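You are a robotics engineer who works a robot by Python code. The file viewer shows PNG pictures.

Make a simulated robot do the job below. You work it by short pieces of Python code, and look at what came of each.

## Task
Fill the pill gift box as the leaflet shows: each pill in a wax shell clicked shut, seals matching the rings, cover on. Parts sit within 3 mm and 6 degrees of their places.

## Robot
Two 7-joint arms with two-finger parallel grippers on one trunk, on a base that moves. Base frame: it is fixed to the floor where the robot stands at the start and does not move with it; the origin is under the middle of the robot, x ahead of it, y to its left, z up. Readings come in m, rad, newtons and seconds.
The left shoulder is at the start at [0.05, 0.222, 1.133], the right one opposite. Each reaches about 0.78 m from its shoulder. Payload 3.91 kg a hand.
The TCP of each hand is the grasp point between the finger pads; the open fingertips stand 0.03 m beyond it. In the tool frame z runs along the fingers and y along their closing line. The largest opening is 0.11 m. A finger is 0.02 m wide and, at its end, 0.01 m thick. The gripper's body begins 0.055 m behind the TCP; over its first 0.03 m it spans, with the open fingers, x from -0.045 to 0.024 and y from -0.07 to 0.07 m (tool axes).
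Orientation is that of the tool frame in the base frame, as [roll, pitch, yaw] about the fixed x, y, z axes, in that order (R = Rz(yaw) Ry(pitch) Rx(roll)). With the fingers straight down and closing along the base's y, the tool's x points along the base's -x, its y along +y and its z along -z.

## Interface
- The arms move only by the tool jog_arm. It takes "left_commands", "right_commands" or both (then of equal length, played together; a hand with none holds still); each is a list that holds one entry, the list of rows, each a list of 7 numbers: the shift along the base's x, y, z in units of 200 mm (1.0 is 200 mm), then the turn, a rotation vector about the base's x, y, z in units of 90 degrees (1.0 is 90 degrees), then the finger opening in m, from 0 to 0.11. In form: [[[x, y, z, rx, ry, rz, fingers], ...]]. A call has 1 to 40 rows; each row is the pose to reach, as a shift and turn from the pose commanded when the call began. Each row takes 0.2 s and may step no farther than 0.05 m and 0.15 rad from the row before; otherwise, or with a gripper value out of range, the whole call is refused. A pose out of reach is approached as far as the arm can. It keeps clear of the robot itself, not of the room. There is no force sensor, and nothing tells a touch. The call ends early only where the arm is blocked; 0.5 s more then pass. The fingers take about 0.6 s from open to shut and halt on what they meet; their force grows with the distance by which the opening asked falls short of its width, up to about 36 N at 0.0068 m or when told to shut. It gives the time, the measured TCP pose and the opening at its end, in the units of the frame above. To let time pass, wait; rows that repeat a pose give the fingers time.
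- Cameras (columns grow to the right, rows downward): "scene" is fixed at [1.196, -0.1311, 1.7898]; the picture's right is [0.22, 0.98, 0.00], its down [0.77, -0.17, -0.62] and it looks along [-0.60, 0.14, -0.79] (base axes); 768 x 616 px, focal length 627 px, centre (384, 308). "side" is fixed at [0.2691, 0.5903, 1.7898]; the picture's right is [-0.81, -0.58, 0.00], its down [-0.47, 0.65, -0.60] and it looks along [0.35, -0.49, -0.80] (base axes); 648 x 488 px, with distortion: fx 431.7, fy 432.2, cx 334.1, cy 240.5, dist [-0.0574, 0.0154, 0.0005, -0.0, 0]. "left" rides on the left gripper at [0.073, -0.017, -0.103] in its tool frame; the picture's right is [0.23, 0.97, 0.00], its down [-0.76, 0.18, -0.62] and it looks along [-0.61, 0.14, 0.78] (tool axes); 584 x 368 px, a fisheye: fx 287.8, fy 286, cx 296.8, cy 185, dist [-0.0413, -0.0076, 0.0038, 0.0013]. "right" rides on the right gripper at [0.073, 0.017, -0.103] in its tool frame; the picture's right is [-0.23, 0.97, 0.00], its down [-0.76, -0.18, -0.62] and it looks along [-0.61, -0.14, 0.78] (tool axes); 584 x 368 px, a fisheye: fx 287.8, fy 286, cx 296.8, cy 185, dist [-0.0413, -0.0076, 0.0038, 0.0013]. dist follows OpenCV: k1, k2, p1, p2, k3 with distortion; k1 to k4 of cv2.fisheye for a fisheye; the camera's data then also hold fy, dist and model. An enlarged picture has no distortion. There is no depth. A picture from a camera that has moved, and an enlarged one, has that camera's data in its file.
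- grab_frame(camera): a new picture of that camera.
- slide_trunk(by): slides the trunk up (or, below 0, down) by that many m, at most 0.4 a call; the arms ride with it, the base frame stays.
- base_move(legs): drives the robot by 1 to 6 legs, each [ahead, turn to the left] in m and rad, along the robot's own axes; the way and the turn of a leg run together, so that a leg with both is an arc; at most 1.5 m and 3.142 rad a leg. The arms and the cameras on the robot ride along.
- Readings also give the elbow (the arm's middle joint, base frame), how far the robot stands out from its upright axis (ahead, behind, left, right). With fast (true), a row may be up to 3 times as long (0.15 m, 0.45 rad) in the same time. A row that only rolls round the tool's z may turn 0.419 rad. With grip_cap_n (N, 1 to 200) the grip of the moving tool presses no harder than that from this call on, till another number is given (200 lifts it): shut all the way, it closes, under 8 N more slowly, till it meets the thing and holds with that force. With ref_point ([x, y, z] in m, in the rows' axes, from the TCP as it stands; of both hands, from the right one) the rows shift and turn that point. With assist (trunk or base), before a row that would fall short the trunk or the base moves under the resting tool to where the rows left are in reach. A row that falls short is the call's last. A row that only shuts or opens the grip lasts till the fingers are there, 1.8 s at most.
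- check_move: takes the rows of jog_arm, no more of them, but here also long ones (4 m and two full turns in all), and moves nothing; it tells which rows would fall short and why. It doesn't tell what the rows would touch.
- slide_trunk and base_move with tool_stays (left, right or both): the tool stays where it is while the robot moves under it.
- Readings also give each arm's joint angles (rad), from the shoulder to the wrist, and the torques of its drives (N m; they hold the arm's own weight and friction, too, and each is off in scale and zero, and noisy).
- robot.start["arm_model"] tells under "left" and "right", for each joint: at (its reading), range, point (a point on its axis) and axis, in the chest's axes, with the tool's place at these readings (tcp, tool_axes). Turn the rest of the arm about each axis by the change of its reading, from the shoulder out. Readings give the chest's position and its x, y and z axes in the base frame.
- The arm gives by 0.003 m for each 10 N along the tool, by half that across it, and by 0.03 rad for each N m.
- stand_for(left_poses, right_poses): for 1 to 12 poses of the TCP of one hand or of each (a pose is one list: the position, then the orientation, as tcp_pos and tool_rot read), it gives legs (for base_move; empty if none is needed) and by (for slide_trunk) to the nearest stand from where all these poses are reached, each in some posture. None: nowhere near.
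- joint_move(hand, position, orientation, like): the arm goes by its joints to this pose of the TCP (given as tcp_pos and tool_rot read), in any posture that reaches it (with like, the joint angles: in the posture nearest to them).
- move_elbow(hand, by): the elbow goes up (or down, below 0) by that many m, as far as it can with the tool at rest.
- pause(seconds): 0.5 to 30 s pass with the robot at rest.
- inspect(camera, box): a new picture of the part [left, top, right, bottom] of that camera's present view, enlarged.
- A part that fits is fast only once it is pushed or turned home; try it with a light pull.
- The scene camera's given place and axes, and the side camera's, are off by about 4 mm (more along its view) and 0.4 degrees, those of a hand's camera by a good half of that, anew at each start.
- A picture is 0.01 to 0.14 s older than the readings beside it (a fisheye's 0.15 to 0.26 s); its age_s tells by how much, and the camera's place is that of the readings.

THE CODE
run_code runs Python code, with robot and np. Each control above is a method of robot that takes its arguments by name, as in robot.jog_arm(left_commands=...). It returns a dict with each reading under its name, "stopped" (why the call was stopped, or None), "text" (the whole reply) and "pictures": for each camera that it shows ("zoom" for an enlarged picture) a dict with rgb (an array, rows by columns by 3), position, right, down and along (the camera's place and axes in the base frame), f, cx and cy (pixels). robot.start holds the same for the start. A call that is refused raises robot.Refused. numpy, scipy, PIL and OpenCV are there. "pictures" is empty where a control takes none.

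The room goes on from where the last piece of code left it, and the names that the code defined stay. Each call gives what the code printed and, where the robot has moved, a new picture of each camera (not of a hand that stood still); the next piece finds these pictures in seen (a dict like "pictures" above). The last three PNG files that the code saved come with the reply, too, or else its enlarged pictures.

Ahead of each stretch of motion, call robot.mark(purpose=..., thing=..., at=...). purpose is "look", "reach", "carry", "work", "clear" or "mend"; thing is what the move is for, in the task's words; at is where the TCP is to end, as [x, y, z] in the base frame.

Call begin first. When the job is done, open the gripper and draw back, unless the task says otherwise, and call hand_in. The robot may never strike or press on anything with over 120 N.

Request:
begin()

```text
The code runs in /workdir/runs/start0.
clock: 0.0
left_tcp_pos: [0.3068, 0.1486, 1.2005]
left_tool_rot: [-3.141, -0.001, -3.141]
left_width: 0.11
left_joint angles: [2.265, 0.735, -1.461, 1.913, 2.285, -1.897, 1.332]
left_joint torques: [9.4, -1.76, 3.92, -2.97, -0.05, 0.09, 0.0]
left_elbow: [0.2287, 0.4077, 1.2835]
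right_tcp_pos: [0.311, -0.1397, 1.117]
right_tool_rot: [-3.141, 0.0, 3.141]
right_width: 0.11
right_joint angles: [1.716, 0.684, -1.063, 2.107, -1.136, 2.011, -1.592]
right_joint torques: [10.8, 0.58, 4.76, -3.12, -0.26, 0.09, -0.12]
right_elbow: [0.2894, -0.3977, 1.1775]
trunk travel left (down, up): [-0.375, 0.107]
robot x, y, heading: [0.0007, 0.0012, -0.0]
stands out: [0.363, 0.293, 0.468, 0.466]
chest position: [-0.0005, -0.0001, 1.1336]
chest axes: [[1.0, 0.0, 0.0], [0.0, 1.0, 0.0], [0.0, 0.0, 1.0]]
at 0 s; pictures: scene, right, left, side
```

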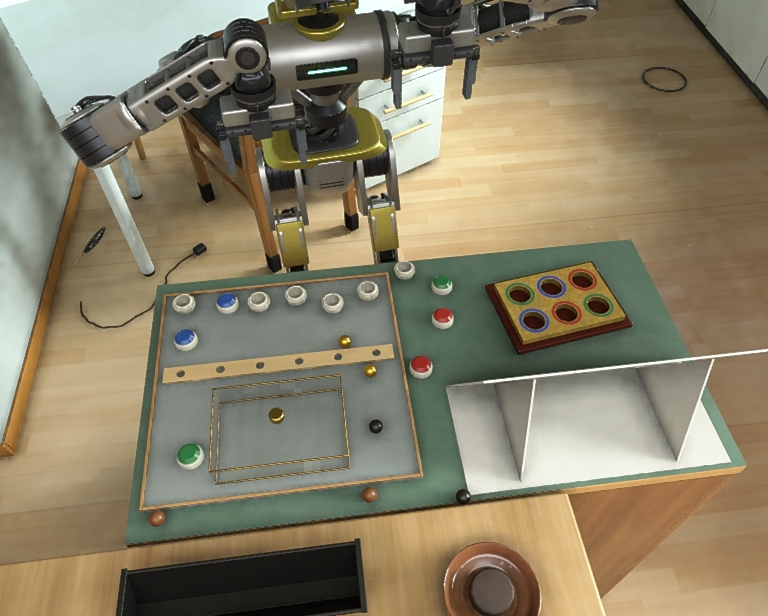

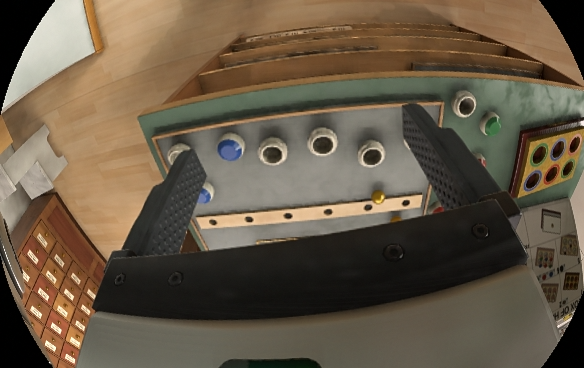

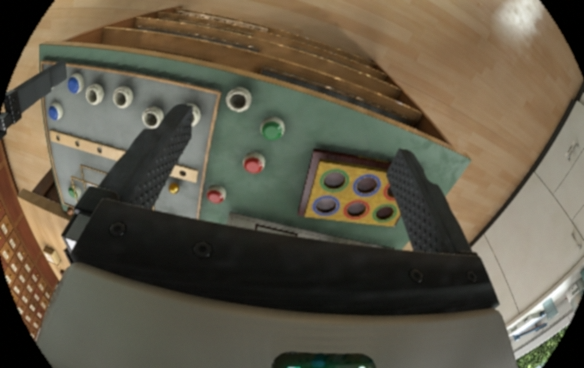

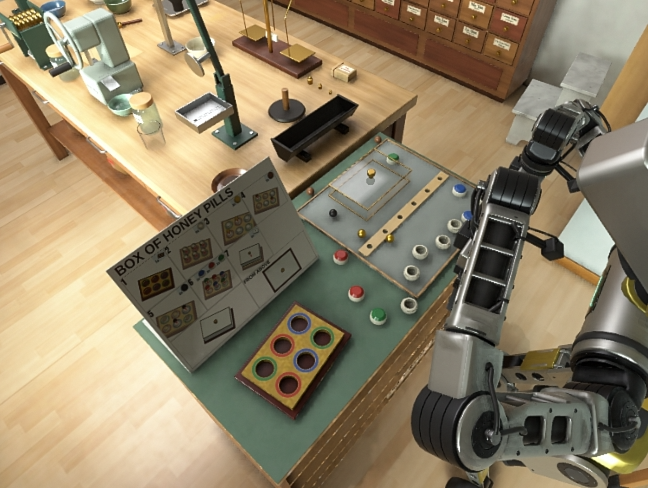

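```python
from PIL import Image
import cv2, os
print(os.getcwd())
def sv(name, pic):
    Image.fromarray(np.asarray(pic['rgb'] if isinstance(pic,dict) else pic).astype(np.uint8)).save(name)
r=robot.inspect(camera='side', box=[100,150,330,380]); z=r['pictures']['zoom']; print(r['text']); print({k:(v if k!='rgb' else v.shape) for k,v in z.items()})
sv('leaf.png', z)
print(robot.start.keys())
print(robot.start['arm_model'])
for k,p in robot.start['pictures'].items(): print(k,{kk:(v if kk!='rgb' else v.shape) for kk,v in p.items()})
```

```text
/workdir/runs/start0
2.08 times; it has an f, cx and cy of its own
{'position': array([0.2691, 0.5903, 1.7898]), 'right': array([-0.811, -0.585,  0.   ]), 'down': array([-0.4678,  0.6485, -0.6005]), 'along': array([ 0.3513, -0.487 , -0.7996]), 'f': 898.0, 'cx': 576.8, 'cy': 191.7, 'age_s': 0.047, 'rgb': (488, 648, 3)}
dict_keys(['stopped', 'text', 'clock', 'left_tcp_pos', 'left_tool_rot', 'left_width', 'left_joint angles', 'left_joint torques', 'left_elbow', 'right_tcp_pos', 'right_tool_rot', 'right_width', 'right_joint angles', 'right_joint torques', 'right_elbow', 'trunk travel left (down, up)', 'robot x, y, heading', 'stands out', 'chest position', 'chest axes', 'pictures', 'arm_model'])
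{'left': {'at': [2.26561, 0.73496, -1.46119, 1.91358, 2.28394, -1.89805, 1.33134], 'range': [[-1.15192, 2.96706], [-0.40143, 2.56563], [-2.56563, 2.56563], [0.03491, 2.51327], [-2.86234, 2.86234], [-2.00713, 2.00713], [-3.00197, 3.00197]], 'point': [[0.05, 0.1578, 0.0], [0.05, 0.2222, 0.0], [0.1009, 0.2821, 0.0424], [0.2284, 0.4071, 0.1516], [0.2628, 0.33, 0.1936], [0.3069, 0.1498, 0.2565], [0.3068, 0.1498, 0.2015]], 'axis': [[0.0, -1.0, 0.0], [-0.6403, 0.0, 0.7682], [-0.5699, -0.6706, -0.475], [0.6928, -0.0811, -0.7166], [-0.2248, 0.9199, -0.3215], [-0.9715, -0.2372, 0.0006], [0.0005, 0.0002, 1.0]], 'slides': [False, False, False, False, False, False, False], 'tcp': [0.3068, 0.1498, 0.0665], 'tool_axes': [[-1.0, -0.0001, 0.0005], [-0.0001, 1.0, -0.0002], [-0.0005, -0.0002, -1.0]]}, 'right': {'at': [1.71496, 0.68487, -1.06325, 2.10626, -1.13534, 2.00992, -1.59209], 'range': [[-1.15192, 2.96706], [-0.40143, 2.56563], [-2.56563, 2.56563], [0.03491, 2.51327], [-2.86234, 2.86234], [-2.00713, 2.00713], [-3.00197, 3.00197]], 'point': [[0.05, -0.1578, 0.0], [0.05, -0.2222, 0.0], [0.1184, -0.2787, 0.0099], [0.2876, -0.397, 0.0443], [0.3075, -0.3176, 0.0911], [0.3113, -0.1403, 0.1744], [0.3113, -0.1403, 0.1194]], 'axis': [[0.0, -1.0, 0.0], [0.1437, 0.0, -0.9896], [0.7664, -0.6326, 0.1113], [-0.4298, -0.3764, 0.8207], [0.0195, 0.9049, 0.4252], [-0.9998, 0.0215, 0.0001], [-0.0001, 0.0, -1.0]], 'slides': [False, False, False, False, False, False, False], 'tcp': [0.3113, -0.1403, -0.0156], 'tool_axes': [[-1.0, 0.0002, 0.0001], [0.0002, 1.0, 0.0], [-0.0001, 0.0, -1.0]]}}
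scene {'position': array([ 1.196 , -0.1311,  1.7898]), 'right': array([0.2199, 0.9755, 0.    ]), 'down': array([ 0.7667, -0.1728, -0.6183]), 'along': array([-0.6032,  0.1359, -0.7859]), 'f': 627.0, 'cx': 384.0, 'cy': 308.0, 'age_s': 0.095, 'rgb': (616, 768, 3)}
right {'position': array([ 0.2384, -0.1232,  1.2207]), 'right': array([ 0.2277,  0.9737, -0.0015]), 'down': array([ 0.7611, -0.177 ,  0.6241]), 'along': array([ 0.6074, -0.1432, -0.7813]), 'f': 287.8, 'cx': 296.8, 'cy': 185.0, 'fy': 286.0, 'dist': array([-0.0413, -0.0076,  0.0038,  0.0013]), 'model': 'fisheye', 'age_s': 0.169, 'rgb': (368, 584, 3)}
left {'position': array([0.2348, 0.1327, 1.302 ]), 'right': array([-2.260e-01,  9.741e-01, -4.000e-04]), 'down': array([0.7623, 0.1771, 0.6225]), 'along': array([ 0.6065,  0.1404, -0.7826]), 'f': 287.8, 'cx': 296.8, 'cy': 185.0, 'fy': 286.0, 'dist': array([-0.0413, -0.0076,  0.0038,  0.0013]), 'model': 'fisheye', 'age_s': 0.187, 'rgb': (368, 584, 3)}
side {'position': array([0.2691, 0.5903, 1.7898]), 'right': array([-0.811, -0.585,  0.   ]), 'down': array([-0.4678,  0.6485, -0.6005]), 'along': array([ 0.3513, -0.487 , -0.7996]), 'f': 431.7, 'cx': 334.1, 'cy': 240.5, 'fy': 432.2, 'dist': array([-0.0574,  0.0154,  0.0005, -0.    ,  0.    ]), 'model': 'radial', 'age_s': 0.047, 'rgb': (488, 648, 3)}
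at 0 s; pictures: leaf.png
```

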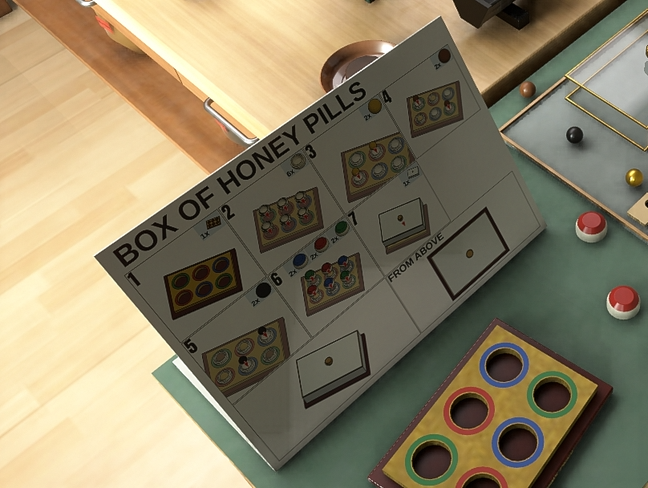

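```python
def ray(p,u,v):
    u=np.asarray(u,float);v=np.asarray(v,float)
    m=p.get('model')
    if m=='fisheye':
        K=np.array([[p['f'],0,p['cx']],[0,p['fy'],p['cy']],[0,0,1.]])
        q=cv2.fisheye.undistortPoints(np.array([[[u,v]]],float),K,np.array(p['dist'],float))[0,0]
    elif m=='radial':
        K=np.array([[p['f'],0,p['cx']],[0,p['fy'],p['cy']],[0,0,1.]])
        q=cv2.undistortPoints(np.array([[[u,v]]],float),K,np.array(p['dist'],float))[0,0]
    else:
        q=[(u-p['cx'])/p['f'],(v-p['cy'])/p.get('fy',p['f'])]
    d=np.array(p['right'])*q[0]+np.array(p['down'])*q[1]+np.array(p['along'])
    return np.array(p['position'],float), d/np.linalg.norm(d)
def proj(p,X):
    X=np.atleast_2d(np.asarray(X,float))
    M=np.array([p['right'],p['down'],p['along']])
    c=(X-np.array(p['position']))@M.T
    m=p.get('model')
    K=np.array([[p['f'],0,p['cx']],[0,p.get('fy',p['f']),p['cy']],[0,0,1.]])
    if m=='fisheye':
        r=np.hypot(c[:,0],c[:,1]); th=np.arctan2(r,c[:,2]); k=p['dist']
        td=th*(1+k[0]*th**2+k[1]*th**4+k[2]*th**6+k[3]*th**8)
        s=td/np.maximum(r,1e-9)
        return np.stack([K[0,0]*c[:,0]*s+K[0,2],K[1,1]*c[:,1]*s+K[1,2]],1)
    elif m=='radial':
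        return cv2.projectPoints(c.reshape(-1,1,3),np.zeros(3),np.zeros(3),K,np.array(p['dist'],float))[0].reshape(-1,2)
    return np.stack([K[0,0]*c[:,0]/c[:,2]+K[0,2],K[1,1]*c[:,1]/c[:,2]+K[1,2]],1)
def onz(p,u,v,z):
    o,d=ray(p,u,v); return o+d*(z-o[2])/d[2]
def tri(obs):
    A=np.zeros((3,3));b=np.zeros(3);R=[]
    for p,u,v in obs:
        o,d=ray(p,u,v);M=np.eye(3)-np.outer(d,d);A+=M;b+=M@o;R.append((o,M))
    X=np.linalg.solve(A,b)
    return X,[np.linalg.norm(M@(X-o)) for o,M in R]
def zoom(cam,box): return robot.inspect(camera=cam,box=[float(b) for b in box])['pictures']['zoom']
np.set_printoptions(precision=4,suppress=True,linewidth=150)
zl=z
corn=[(96,256),(442,17),(546,229),(277,469)]
# mosaic to leaflet plane
W,H=1500,1050
Hm=cv2.getPerspectiveTransform(np.float32([[0,0],[W,0],[W,H],[0,H]]),np.float32(corn))
gx,gy=np.meshgrid(np.arange(W),np.arange(H))
pts=cv2.perspectiveTransform(np.stack([gx,gy],-1).reshape(-1,1,2).astype(np.float64),Hm).reshape(-1,2)
D=np.outer((pts[:,0]-zl['cx'])/zl['f'],zl['right'])+np.outer((pts[:,1]-zl['cy'])/zl['f'],zl['down'])+zl['along']
X=zl['position']+D
out=np.zeros((H*W,3));wt=np.zeros(H*W)
for cx_ in (150,215,280):
  for cy_ in (190,240,290,340):
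    zz=zoom('side',[cx_-52,cy_-39,cx_+52,cy_+39])
    q=proj(zz,X).astype(np.float32); h,w=zz['rgb'].shape[:2]
    im=cv2.remap(zz['rgb'],q[:,0].reshape(H,W),q[:,1].reshape(H,W),cv2.INTER_CUBIC).reshape(-1,3)
    ww=np.clip(np.minimum(np.minimum(q[:,0],w-1-q[:,0]),np.minimum(q[:,1],h-1-q[:,1])),0,30)
    out+=im*ww[:,None];wt+=ww
out=(out/np.maximum(wt,1e-6)[:,None]).reshape(H,W,3)
out=np.clip(out*2.0,0,255)
sv('leaf.png',out)
```

```text
at 0 s; pictures: leaf.png
```

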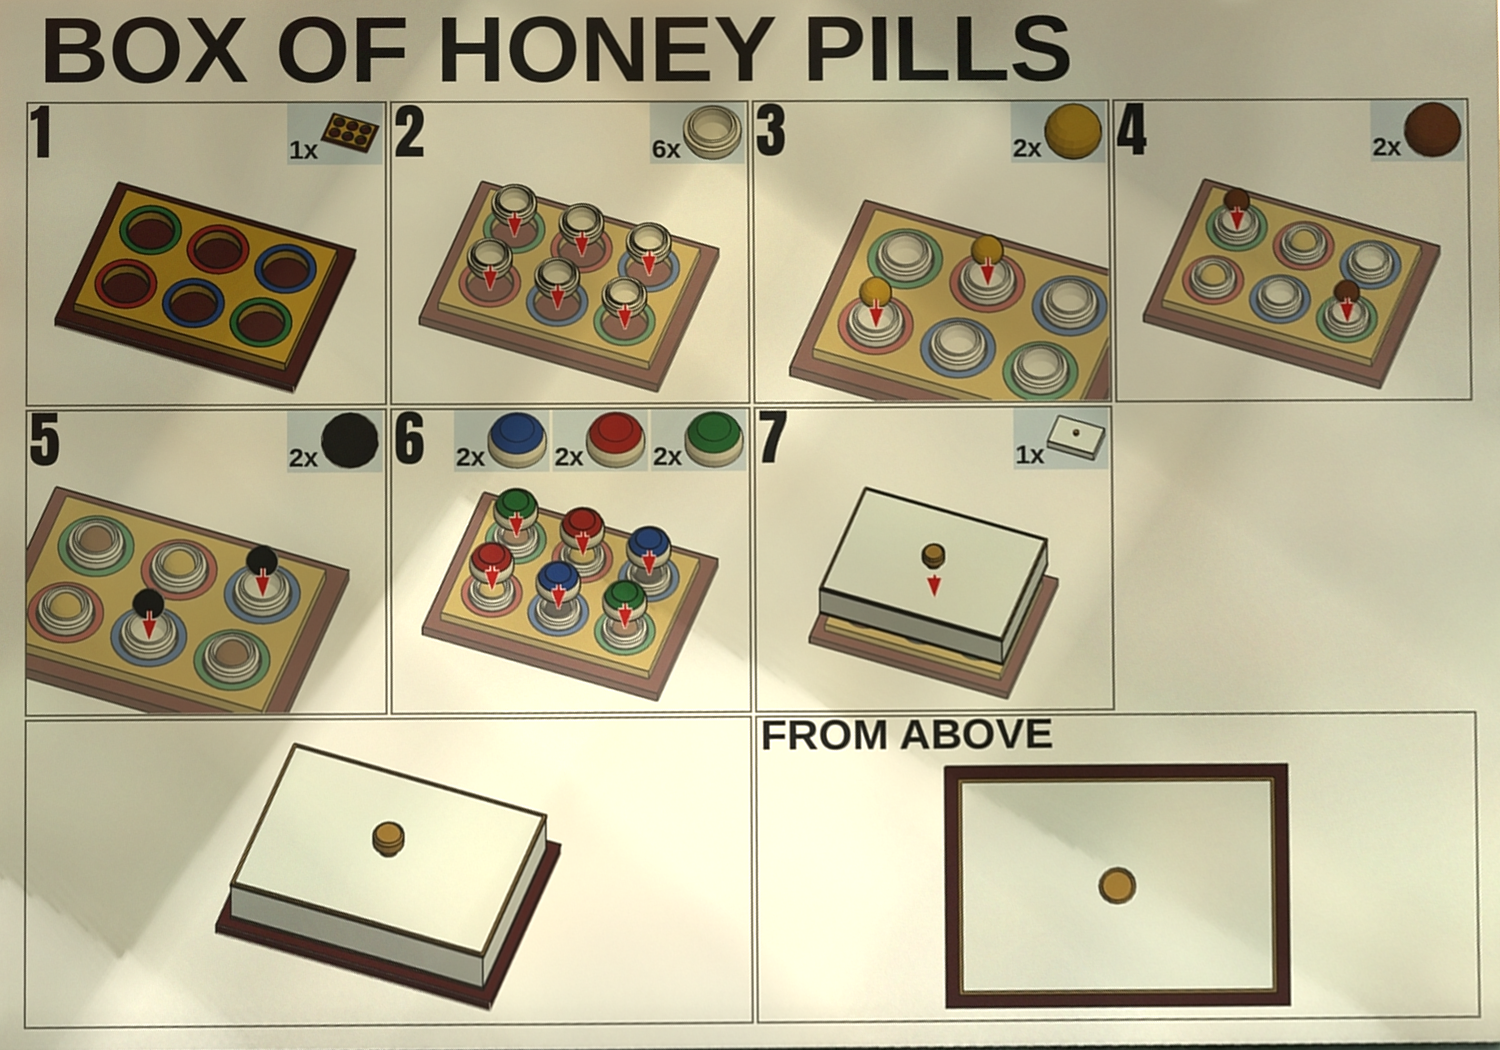

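```python
zs_box=zoom('scene',[475,240,645,376]); sv('a.png',zs_box)
zs_c=zoom('scene',[330,250,480,390]); sv('b.png',zs_c)
zs_tray=zoom('scene',[120,260,450,540]); sv('c.png',zs_tray)
```

```text
at 0 s; pictures: a.png, b.png, c.png
```

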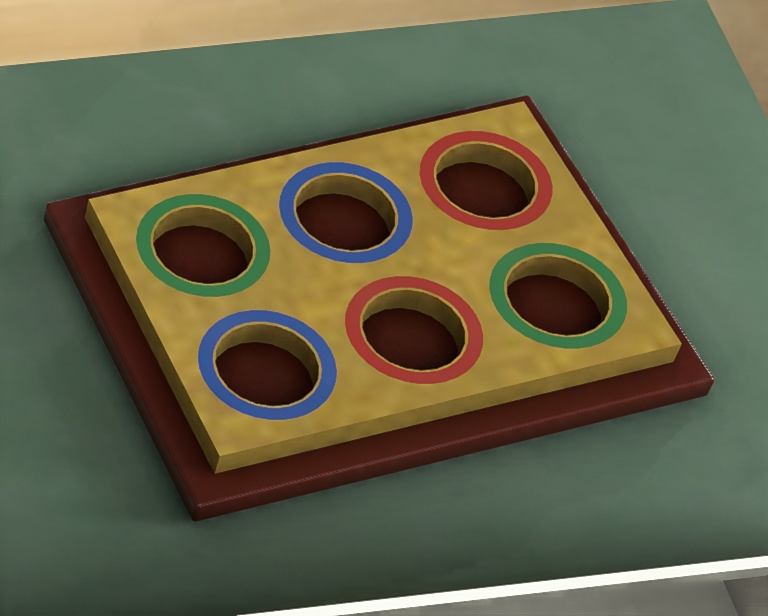

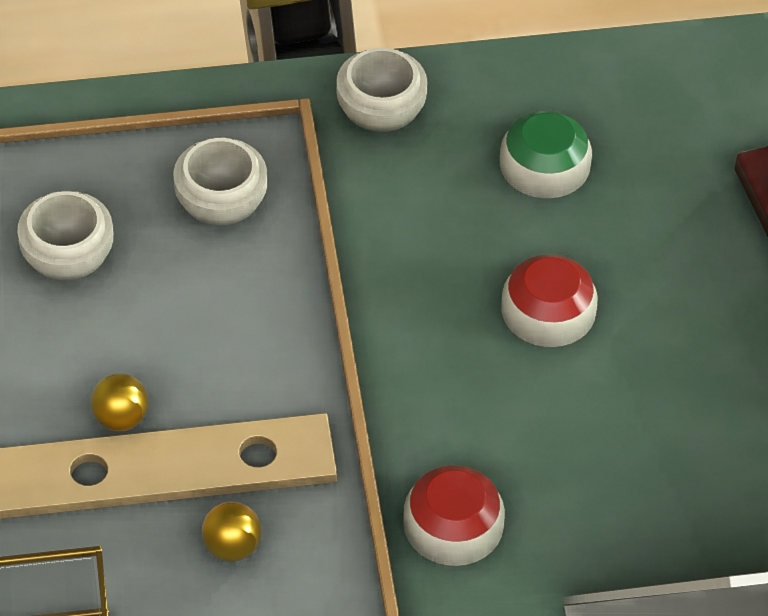

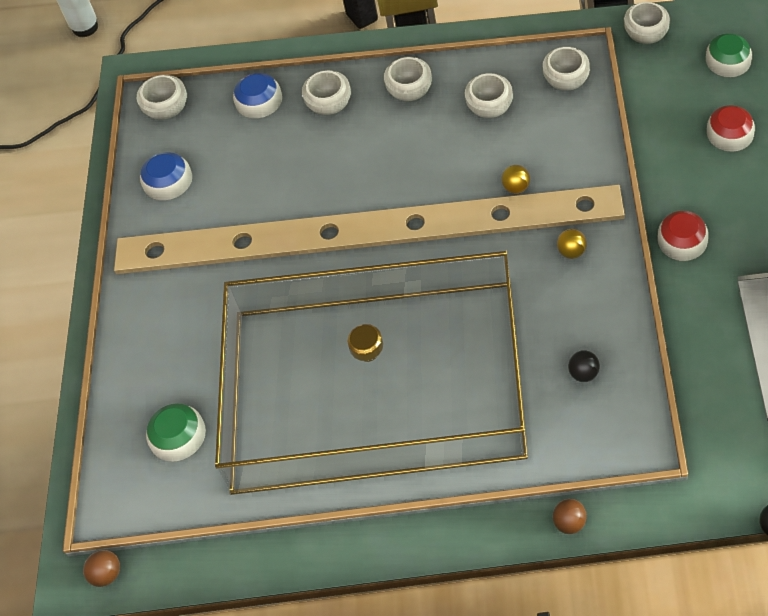

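```python
zd_box=zoom('side',[220,295,380,425]); sv('a.png',zd_box)
zd_c=zoom('side',[325,225,465,330]); sv('b.png',zd_c)
zd_tray=zoom('side',[295,125,480,264]); sv('c.png',zd_tray)
```

```text
at 0 s; pictures: a.png, b.png, c.png
```

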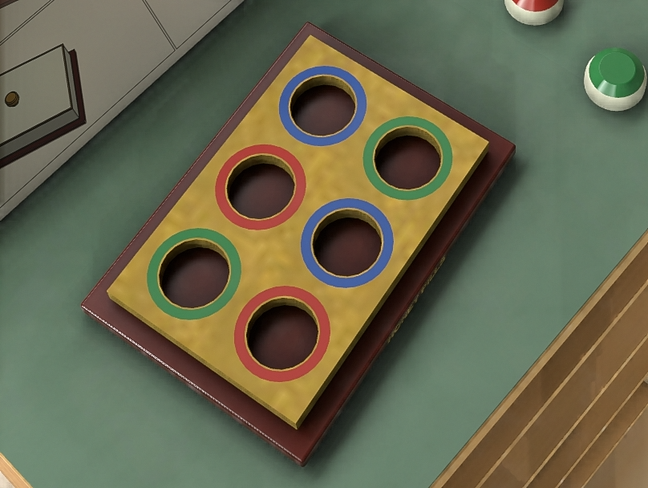

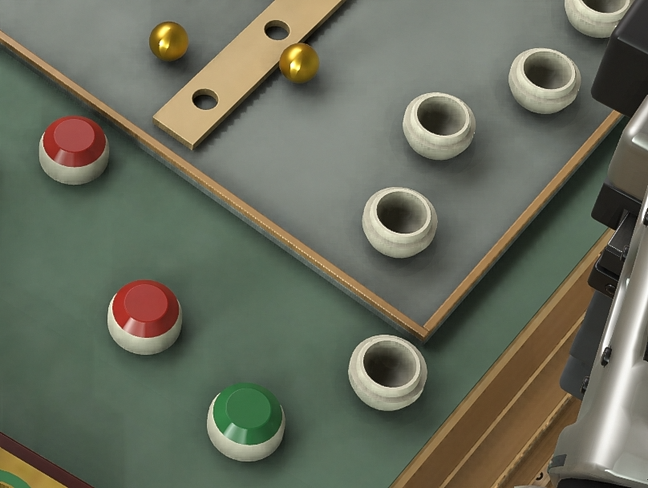

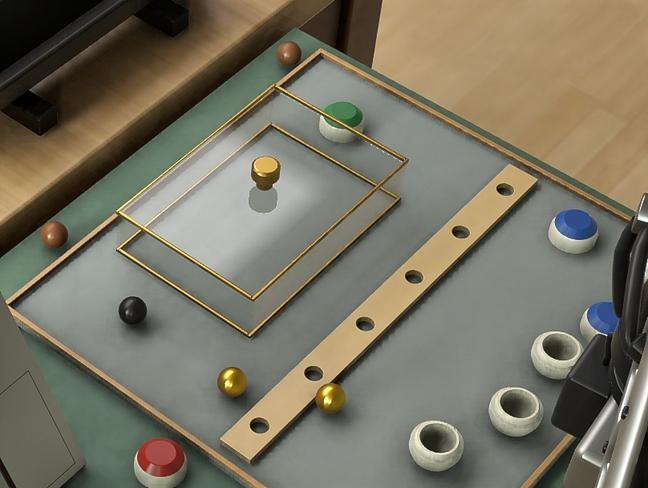

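```python
S=robot.start['pictures']['scene'];D_=robot.start['pictures']['side']
pairs={'g1':((203,245),(407,158)),'b1':((346,212),(347,243)),'r1':((486,180),(282,333)),'b2':((267,364),(322,105)),'r2':((414,329),(260,187)),'g2':((558,295),(194,273)),
'c1':((88,199),(489,143)),'c2':((524,101),(297,420)),'c3':((681,344),(107,290)),'c4':((218,457),(310,35))}
for k,(a,b) in pairs.items():
    print(k,tri([(zs_box,*a),(zd_box,*b)]))
for k,(a,b) in {'cupA':((382,73),(388,361)),'cupB':((220,164),(400,210)),'cupC':((65,218),(439,114)),'capG':((547,133),(246,406)),'capR1':((551,279),(145,301)),'capR2':((455,491),(73,134)),'gold1':((119,402),(299,63)),'gold2':((231,531),(168,41)),'h1':((258,451),(205,98)),'h2':((89,469),(277,29))}.items():
    print(k,tri([(zs_c,*a),(zd_c,*b)]))
for k,(a,b) in {'knob':((365,338),(265,166)),'blk':((583,366),(132,310)),'br1':((569,516),(54,234)),'br2':((101,568),(289,53)),'capG2':((173,424),(342,111)),'capB1':((164,168),(575,219)),'ct1':((226,284),(408,160)),'ct2':((506,253),(253,298)),'ct3':((524,429),(118,212)),'ct4':((217,466),(276,86)),'cb3':((526,457),(118,250)),'cb4':((232,492),(271,125)),'cb1':((241,314),(400,199)),'cb2':((508,284),(249,335))}.items():
    print(k,tri([(zs_tray,*a),(zd_tray,*b)]))
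z1=zoom('scene',[420,440,530,528]); sv('a.png',z1)
z2=zoom('scene',[385,250,465,314]); sv('b.png',z2)
z3=zoom('right',[240,110,400,210]); sv('c.png',z3)
```

```text
g1 (array([0.528 , 0.2783, 0.8893]), [np.float64(0.0003722438388008977), np.float64(0.00037224383880068074)])
b1 (array([0.5246, 0.3418, 0.89  ]), [np.float64(0.0006742939234853311), np.float64(0.0006742939234852668)])
r1 (array([0.5218, 0.405 , 0.891 ]), [np.float64(0.0007991207730213118), np.float64(0.0007991207730213435)])
b2 (array([0.5917, 0.2812, 0.8896]), [np.float64(0.0006569552915985294), np.float64(0.0006569552915983997)])
r2 (array([0.5882, 0.345 , 0.8899]), [np.float64(0.000768291074560546), np.float64(0.0007682910745606077)])
g2 (array([0.5852, 0.4081, 0.8908]), [np.float64(0.0010485206800764039), np.float64(0.0010485206800764201)])
c1 (array([0.4934, 0.2407, 0.8884]), [np.float64(0.00014037721154156325), np.float64(0.00014037721154145378)])
c2 (array([0.4848, 0.4377, 0.8928]), [np.float64(0.0013430426342538907), np.float64(0.001343042634253882)])
c3 (array([0.6193, 0.4451, 0.8909]), [np.float64(0.0013385419651586543), np.float64(0.0013385419651587174)])
c4 (array([0.629 , 0.2469, 0.8878]), [np.float64(0.0006743402351278695), np.float64(0.0006743402351277893)])
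cupA (array([0.4131, 0.0864, 0.8873]), [np.float64(0.00045820367355701893), np.float64(0.0004582036735570121)])
cupB (array([0.4529, 0.0056, 0.8924]), [np.float64(0.0004774778169580385), np.float64(0.00047747781695805684)])
cupC (array([ 0.467 , -0.0635,  0.8916]), [np.float64(0.000647214519087857), np.float64(0.000647214519087866)])
capG (array([0.4593, 0.1487, 0.8834]), [np.float64(0.0005036479012702206), np.float64(0.0005036479012703455)])
capR1 (array([0.5357, 0.1281, 0.8827]), [np.float64(0.00010730468375914323), np.float64(0.00010730468375935366)])
capR2 (array([0.6285, 0.0624, 0.8825]), [np.float64(5.257148205364609e-05), np.float64(5.257148205349963e-05)])
gold1 (array([ 0.5537, -0.058 ,  0.8771]), [np.float64(8.551526996840547e-05), np.float64(8.551526996838768e-05)])
gold2 (array([ 0.6239, -0.0267,  0.8775]), [np.float64(0.000273543115325299), np.float64(0.0002735431153252371)])
h1 (array([ 0.5859, -0.0079,  0.8724]), [np.float64(0.0004912033031961338), np.float64(0.0004912033031960779)])
h2 (array([ 0.5792, -0.0754,  0.8718]), [np.float64(0.00042001287518405575), np.float64(0.00042001287518420125)])
knob (array([ 0.7031, -0.1897,  0.9328]), [np.float64(0.00024818781872571773), np.float64(0.00024818781872555385)])
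blk (array([ 0.7289, -0.0405,  0.8768]), [np.float64(0.0004965827762449844), np.float64(0.0004965827762449202)])
br1 (array([ 0.8347, -0.0739,  0.8704]), [np.float64(0.001147492326640214), np.float64(0.001147492326640304)])
br2 (array([ 0.7997, -0.3883,  0.8673]), [np.float64(0.0007303867237027899), np.float64(0.0007303867237027544)])
capG2 (array([ 0.7115, -0.3345,  0.8813]), [np.float64(0.0008025536390233542), np.float64(0.0008025536390233995)])
capB1 (array([ 0.4843, -0.3337,  0.8828]), [np.float64(0.0003390384914586711), np.float64(0.000339038491458693)])
ct1 (array([ 0.6218, -0.2865,  0.9093]), [np.float64(0.0008213354029737771), np.float64(0.0008213354029736402)])
ct2 (array([ 0.6425, -0.0805,  0.912 ]), [np.float64(0.0008306363225908254), np.float64(0.0008306363225907312)])
ct3 (array([ 0.7831, -0.0942,  0.9104]), [np.float64(0.0016462407344217437), np.float64(0.0016462407344217922)])
ct4 (array([ 0.7626, -0.3011,  0.9074]), [np.float64(0.0013485832985271797), np.float64(0.0013485832985272225)])
cb3 (array([ 0.7834, -0.0945,  0.865 ]), [np.float64(0.0012536469607732608), np.float64(0.0012536469607733174)])
cb4 (array([ 0.7629, -0.3001,  0.8627]), [np.float64(0.0009211035986857509), np.float64(0.000921103598685782)])
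cb1 (array([ 0.6217, -0.285 ,  0.8645]), [np.float64(0.0011252545608363528), np.float64(0.0011252545608362678)])
cb2 (array([ 0.6426, -0.081 ,  0.8669]), [np.float64(0.0002503183439507257), np.float64(0.0002503183439505942)])
at 0 s; pictures: a.png, b.png, c.png
```

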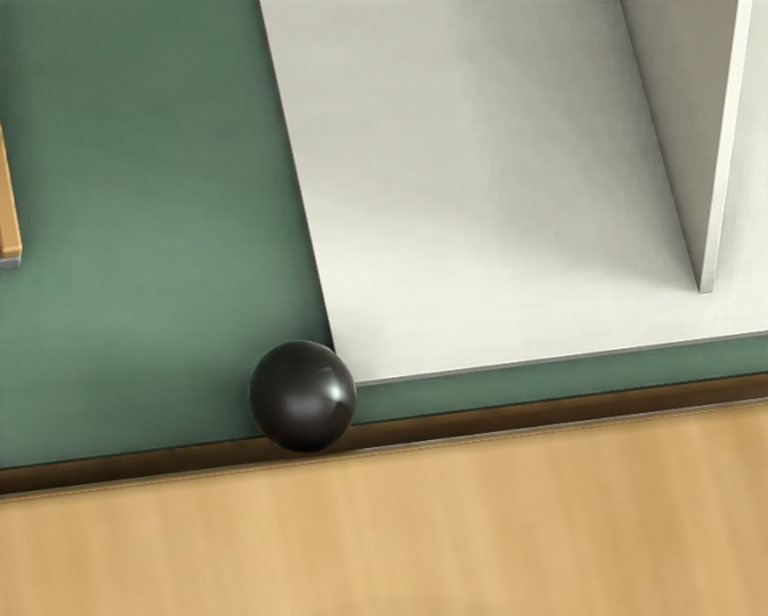

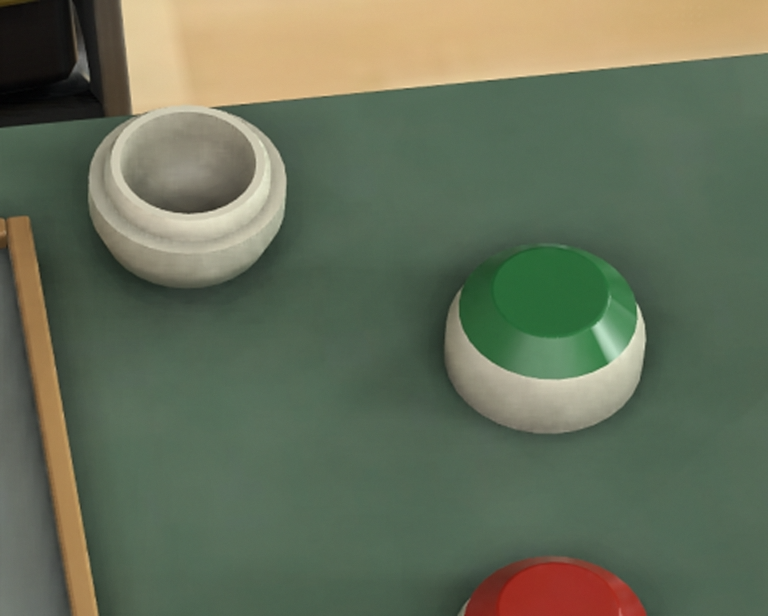

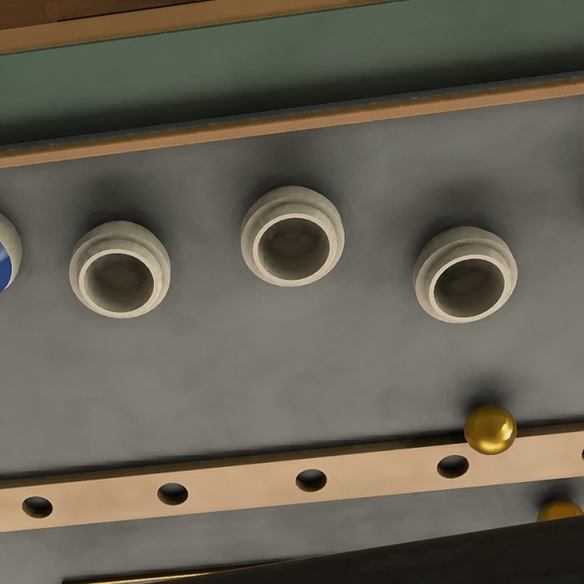

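```python
for n,(u,v) in {'FR':(158,285),'FL':(632,240),'BL':(745,466),'BR':(127,545)}.items(): print(n,onz(S,u,v,0.86))
print('blk2',onz(z1,302,395,0.871), 'stand corner', onz(z1,340,384,0.863))
print('leaf top R',tri([(S,447,386),(zl,442,17)]))
print('leaf bottom R',onz(zl,546,229,0.863),'L',onz(zl,277,469,0.863))
z1b=zoom('scene',[220,110,450,294]); sv('a.png',z1b)
z2b=zoom('side',[400,300,648,488]); sv('b.png',z2b)
z3b=zoom('right',[150,0,450,120]); sv('c.png',z3b)
import math
down=[-math.pi,0,-math.pi]
for p in [(0.585,0.408,0.92),(0.80,-0.39,0.9),(0.865,0.07,0.9),(0.71,-0.33,0.9)]:
    print(p, robot.stand_for(left_poses=[list(p)+down])['text'], '|', robot.stand_for(right_poses=[list(p)+down])['text'])
```

```text
FR [ 0.3303 -0.3862  0.86  ]
FL [0.4207 0.568  0.86  ]
BL [0.9162 0.5146 0.86  ]
BR [ 0.828  -0.4314  0.86  ]
blk2 [0.8699 0.0649 0.871 ] stand corner [0.8665 0.0754 0.863 ]
leaf top R (array([0.8238, 0.0501, 1.1082]), [np.float64(0.017479974995206878), np.float64(0.01747997499520708)])
leaf bottom R [0.6734 0.0957 0.863 ] L [0.7185 0.5043 0.863 ]
(0.585, 0.408, 0.92) legs: [[0.0, 0.785], [0.1061, 0.0], [0.0, -0.785]]
by: 0.0 | legs: [[0.0, 1.374], [0.3824, 0.0], [0.0, -1.112]]
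by: 0.0
(0.8, -0.39, 0.9) legs: [[0.0, -1.19], [0.8078, 0.0], [0.0, 1.19]]
by: 0.0 | legs: [[0.0, -1.03], [0.8746, 0.0], [0.0, 2.077]]
by: 0.0
(0.865, 0.07, 0.9) legs: None
by: None | legs: [[0.0, 0.513], [1.3768, 0.0], [0.0, -1.037]]
by: 0.0
(0.71, -0.33, 0.9) legs: [[0.0, -1.19], [0.8078, 0.0], [0.0, 1.19]]
by: 0.0 | legs: [[0.0, -1.571], [0.225, 0.0], [0.0, 2.618]]
by: 0.0
at 0 s; pictures: scene, side, a.png, b.png, c.png
```

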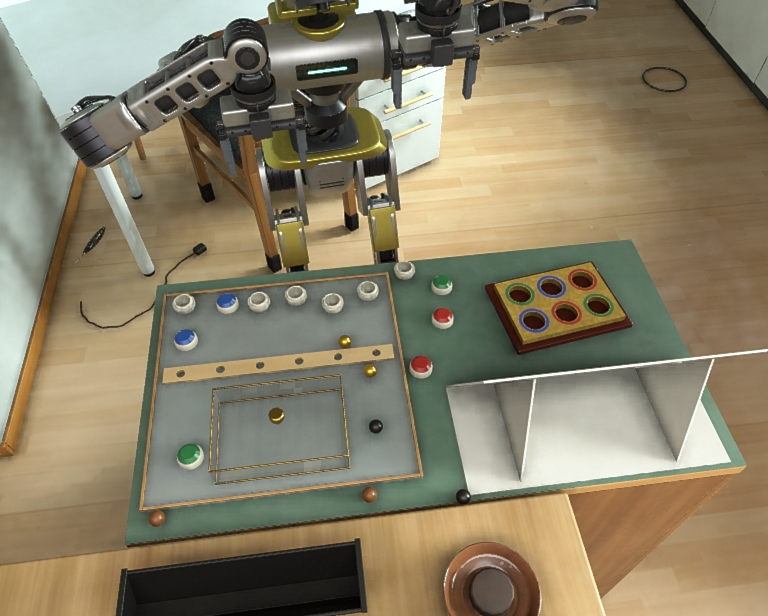

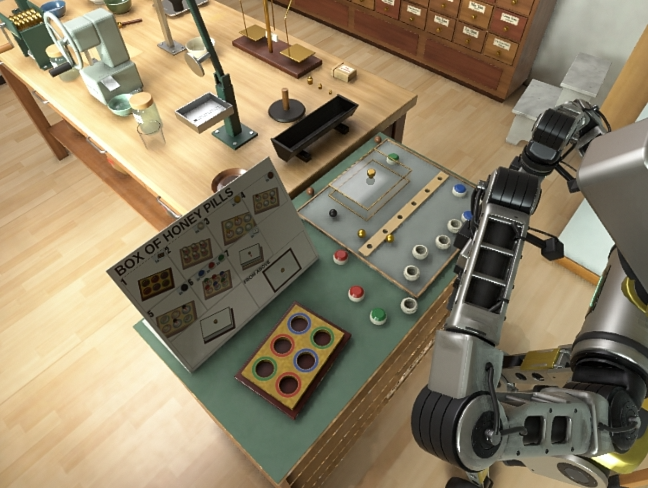

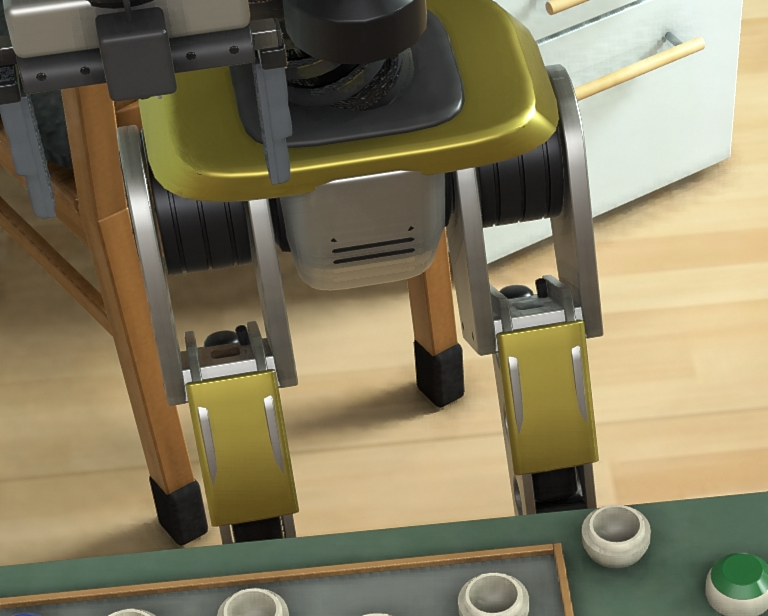

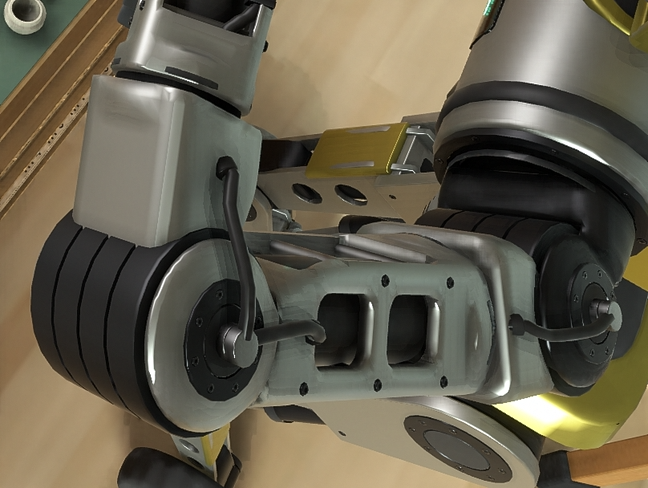

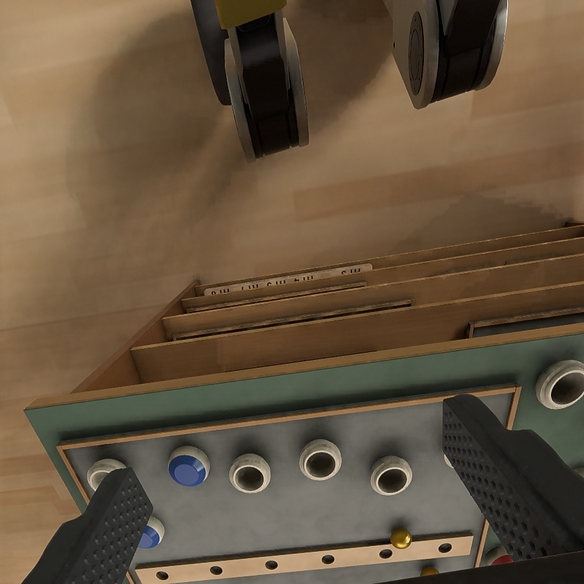

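```python
for zz in (0.3,0.4,0.5): print(zz,onz(z3b,280,153,zz),onz(z3b,455,100,zz))
print('cab floor corner',onz(z3b,196,281,0.0),onz(z3b,575,223,0.0), 'top corner',onz(z3b,27,398,0.84))
# leaflet corners by plane fitting
print('leaf top L', tri([(S,767,352),(zl,96,256)]))
zt=zoom('scene',[430,330,768,520]); sv('a.png',zt)
zlh=zoom('left',[150,0,480,120]); sv('b.png',zlh)
sv('c.png',cv2.resize(robot.start['pictures']['right']['rgb'],None,fx=2,fy=2,interpolation=cv2.INTER_CUBIC))
for p in [(0.60,0.2,0.92),(0.65,0.2,0.92),(0.7,0.2,0.92),(0.75,0.2,0.92),(0.8,0.2,0.92)]:
    print(p, robot.stand_for(left_poses=[list(p)+down])['text'])
for p in [(0.60,-0.2,0.92),(0.65,-0.2,0.92),(0.7,-0.2,0.92),(0.75,-0.2,0.92),(0.8,-0.2,0.92)]:
    print(p, robot.stand_for(right_poses=[list(p)+down])['text'])
```

```text
0.3 [ 0.1758 -0.1159  0.3   ] [0.1787 0.1707 0.3   ]
0.4 [ 0.1826 -0.1167  0.4   ] [0.1852 0.1388 0.4   ]
0.5 [ 0.1894 -0.1175  0.5   ] [0.1917 0.1069 0.5   ]
cab floor corner [ 0.3474 -0.387   0.    ] [0.4423 0.5583 0.    ] top corner [ 0.3282 -0.4018  0.84  ]
leaf top L (array([0.8616, 0.4763, 1.1099]), [np.float64(0.016239034083792424), np.float64(0.016239034083792292)])
(0.6, 0.2, 0.92) legs: [[0.0, -0.524]]
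by: 0.0
(0.65, 0.2, 0.92) legs: [[0.0, 0.785], [0.1061, 0.0], [0.0, -1.047]]
by: 0.0
(0.7, 0.2, 0.92) legs: [[0.0, 0.785], [0.1061, 0.0], [0.0, -1.309]]
by: 0.0
(0.75, 0.2, 0.92) legs: [[0.0, 0.785], [0.1061, 0.0], [0.0, -1.833]]
by: 0.0
(0.8, 0.2, 0.92) legs: [[0.0, 0.785], [0.1061, 0.0], [0.0, -1.833]]
by: 0.0
(0.6, -0.2, 0.92) legs: [[0.0, 0.785], [0.1061, 0.0], [0.0, -0.785]]
by: 0.0
(0.65, -0.2, 0.92) legs: [[0.0, 0.785], [0.1061, 0.0], [0.0, -0.524]]
by: 0.0
(0.7, -0.2, 0.92) legs: [[0.0, 0.785], [0.1061, 0.0], [0.0, -0.262]]
by: 0.0
(0.75, -0.2, 0.92) legs: [[0.0, 0.785], [0.1061, 0.0], [0.0, 0.262]]
by: 0.0
(0.8, -0.2, 0.92) legs: [[0.0, 0.785], [0.1061, 0.0], [0.0, 0.262]]
by: 0.0
at 0 s; pictures: scene, side, a.png, b.png, c.png
```

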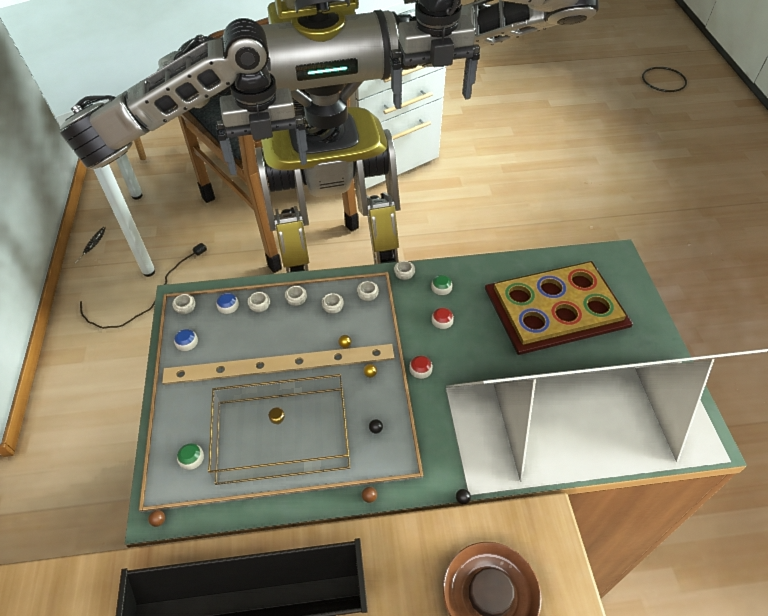

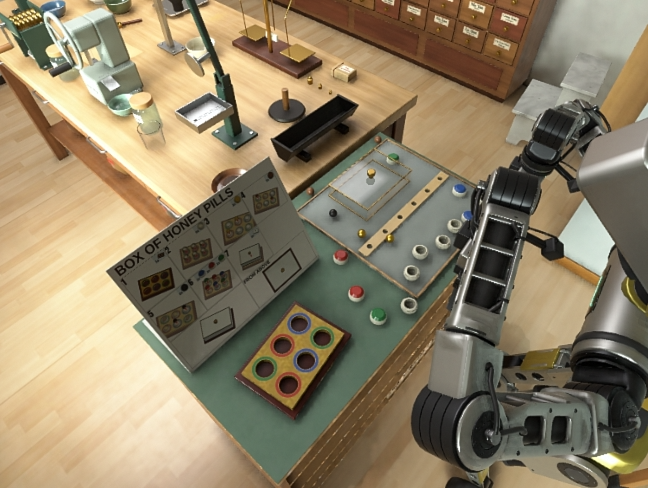

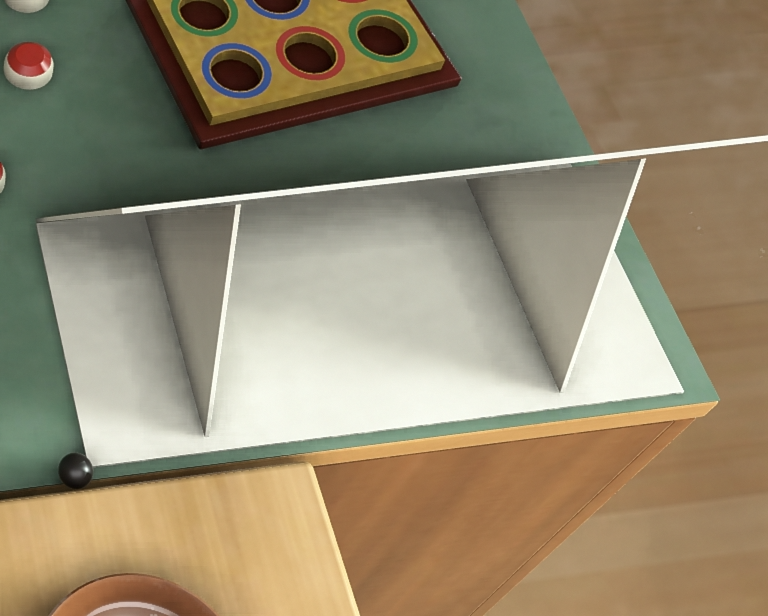

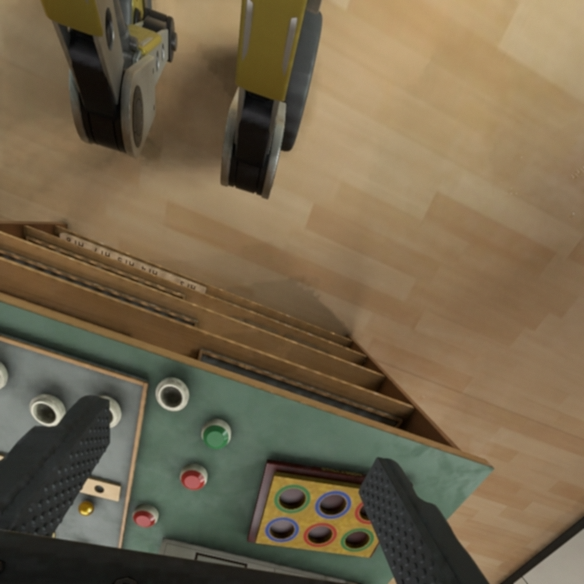

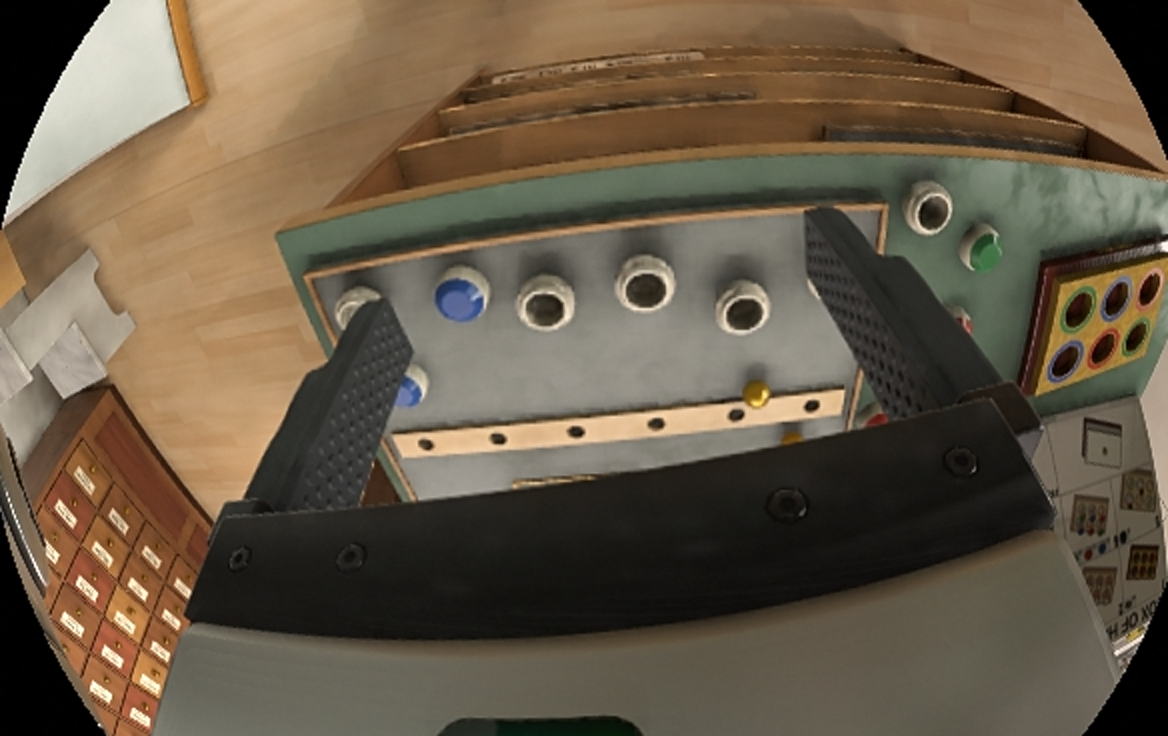

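```python
from scipy.spatial.transform import Rotation as Ro
from scipy.optimize import least_squares
from scipy.ndimage import map_coordinates, gaussian_filter
SZ={'scene':(768,616),'side':(648,488),'left':(584,368),'right':(584,368)}
def zoom_at(cam,base,X,rad):
    c=proj(base,X)[0]; dist=np.linalg.norm(np.array(X)-base['position']); h=rad/dist*base['f']
    W,H=SZ[cam]
    if cam in('scene','side'):
        hw=max(h*W/H,W/12); hh=hw*H/W
    else: hw=hh=max(h,20)
    b=[max(0,c[0]-hw),max(0,c[1]-hh),min(W,c[0]+hw),min(H,c[1]+hh)]
    return zoom(cam,b)
P0=robot.start['pictures']
cups={'A':np.array([0.4131,0.0864,0.8873])}
for k,(u,v) in {'B':(566,63),'C':(489,89),'D':(408,73),'E':(326,86),'F':(161,90)}.items(): cups[k]=onz(zs_tray,u,v,0.8915)
caps={'G1':np.array([0.4593,0.1487,0.8834]),'R1':np.array([0.5357,0.1281,0.8827]),'R2':np.array([0.6285,0.0624,0.8825]),'G2':np.array([0.7115,-0.3345,0.885]),'B1':onz(zs_tray,164,166,0.886),'B2':onz(zs_tray,257,86,0.886)}
pills={'gold1':np.array([0.5537,-0.058,0.8771]),'gold2':np.array([0.6239,-0.0267,0.8775]),'blk1':np.array([0.7289,-0.0405,0.8768]),'br1':np.array([0.8347,-0.0739,0.8704]),'br2':np.array([0.7997,-0.3883,0.8673]),'blk2':np.array([0.8699,0.0649,0.871])}
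holes={'g1':np.array([0.528,0.2783,0.89]),'b1':np.array([0.5246,0.3418,0.89]),'r1':np.array([0.5218,0.405,0.89]),'b2':np.array([0.5917,0.2812,0.89]),'r2':np.array([0.5882,0.345,0.89]),'g2':np.array([0.5852,0.4081,0.89])}
print(cups,caps)
Z0={}
for cam in ('scene','side','right','left'):
    for grp in (cups,caps,pills,holes):
        for k,X in grp.items():
            c=proj(P0[cam],X)[0]; W,H=SZ[cam]
            if 15<c[0]<W-15 and 15<c[1]<H-15:
                try: Z0[cam,k]=zoom_at(cam,P0[cam],X,0.04)
                except Exception as e: print(cam,k,e)
def crop(p,X,rad,size=240):
    c=proj(p,X)[0]; h=rad/np.linalg.norm(np.array(X)-p['position'])*p['f']
    M=np.array([[size/2/h,0,size/2-c[0]*size/2/h],[0,size/2/h,size/2-c[1]*size/2/h]])
    return cv2.warpAffine(p['rgb'],M,(size,size),flags=cv2.INTER_CUBIC)
def sheet(grp,rad,size=240):
    rows=[]
    for cam in ('scene','side','right','left'):
        rows.append(np.hstack([crop(Z0[cam,k],X,rad,size) if (cam,k) in Z0 else np.zeros((size,size,3),np.uint8) for k,X in grp.items()]))
    return np.vstack(rows)
sv('a.png',sheet(cups,0.035));sv('b.png',sheet(caps,0.035));sv('c.png',sheet(pills,0.03))
```

```text
{'A': array([0.4131, 0.0864, 0.8873]), 'B': array([0.4549, 0.0047, 0.8915]), 'C': array([ 0.4685, -0.0639,  0.8915]), 'D': array([ 0.4364, -0.1277,  0.8915]), 'E': array([ 0.4353, -0.1966,  0.8915]), 'F': array([ 0.4093, -0.3317,  0.8915])} {'G1': array([0.4593, 0.1487, 0.8834]), 'R1': array([0.5357, 0.1281, 0.8827]), 'R2': array([0.6285, 0.0624, 0.8825]), 'G2': array([ 0.7115, -0.3345,  0.885 ]), 'B1': array([ 0.4851, -0.3327,  0.886 ]), 'B2': array([ 0.4179, -0.2538,  0.886 ])}
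at 0 s; pictures: a.png, b.png, c.png
```

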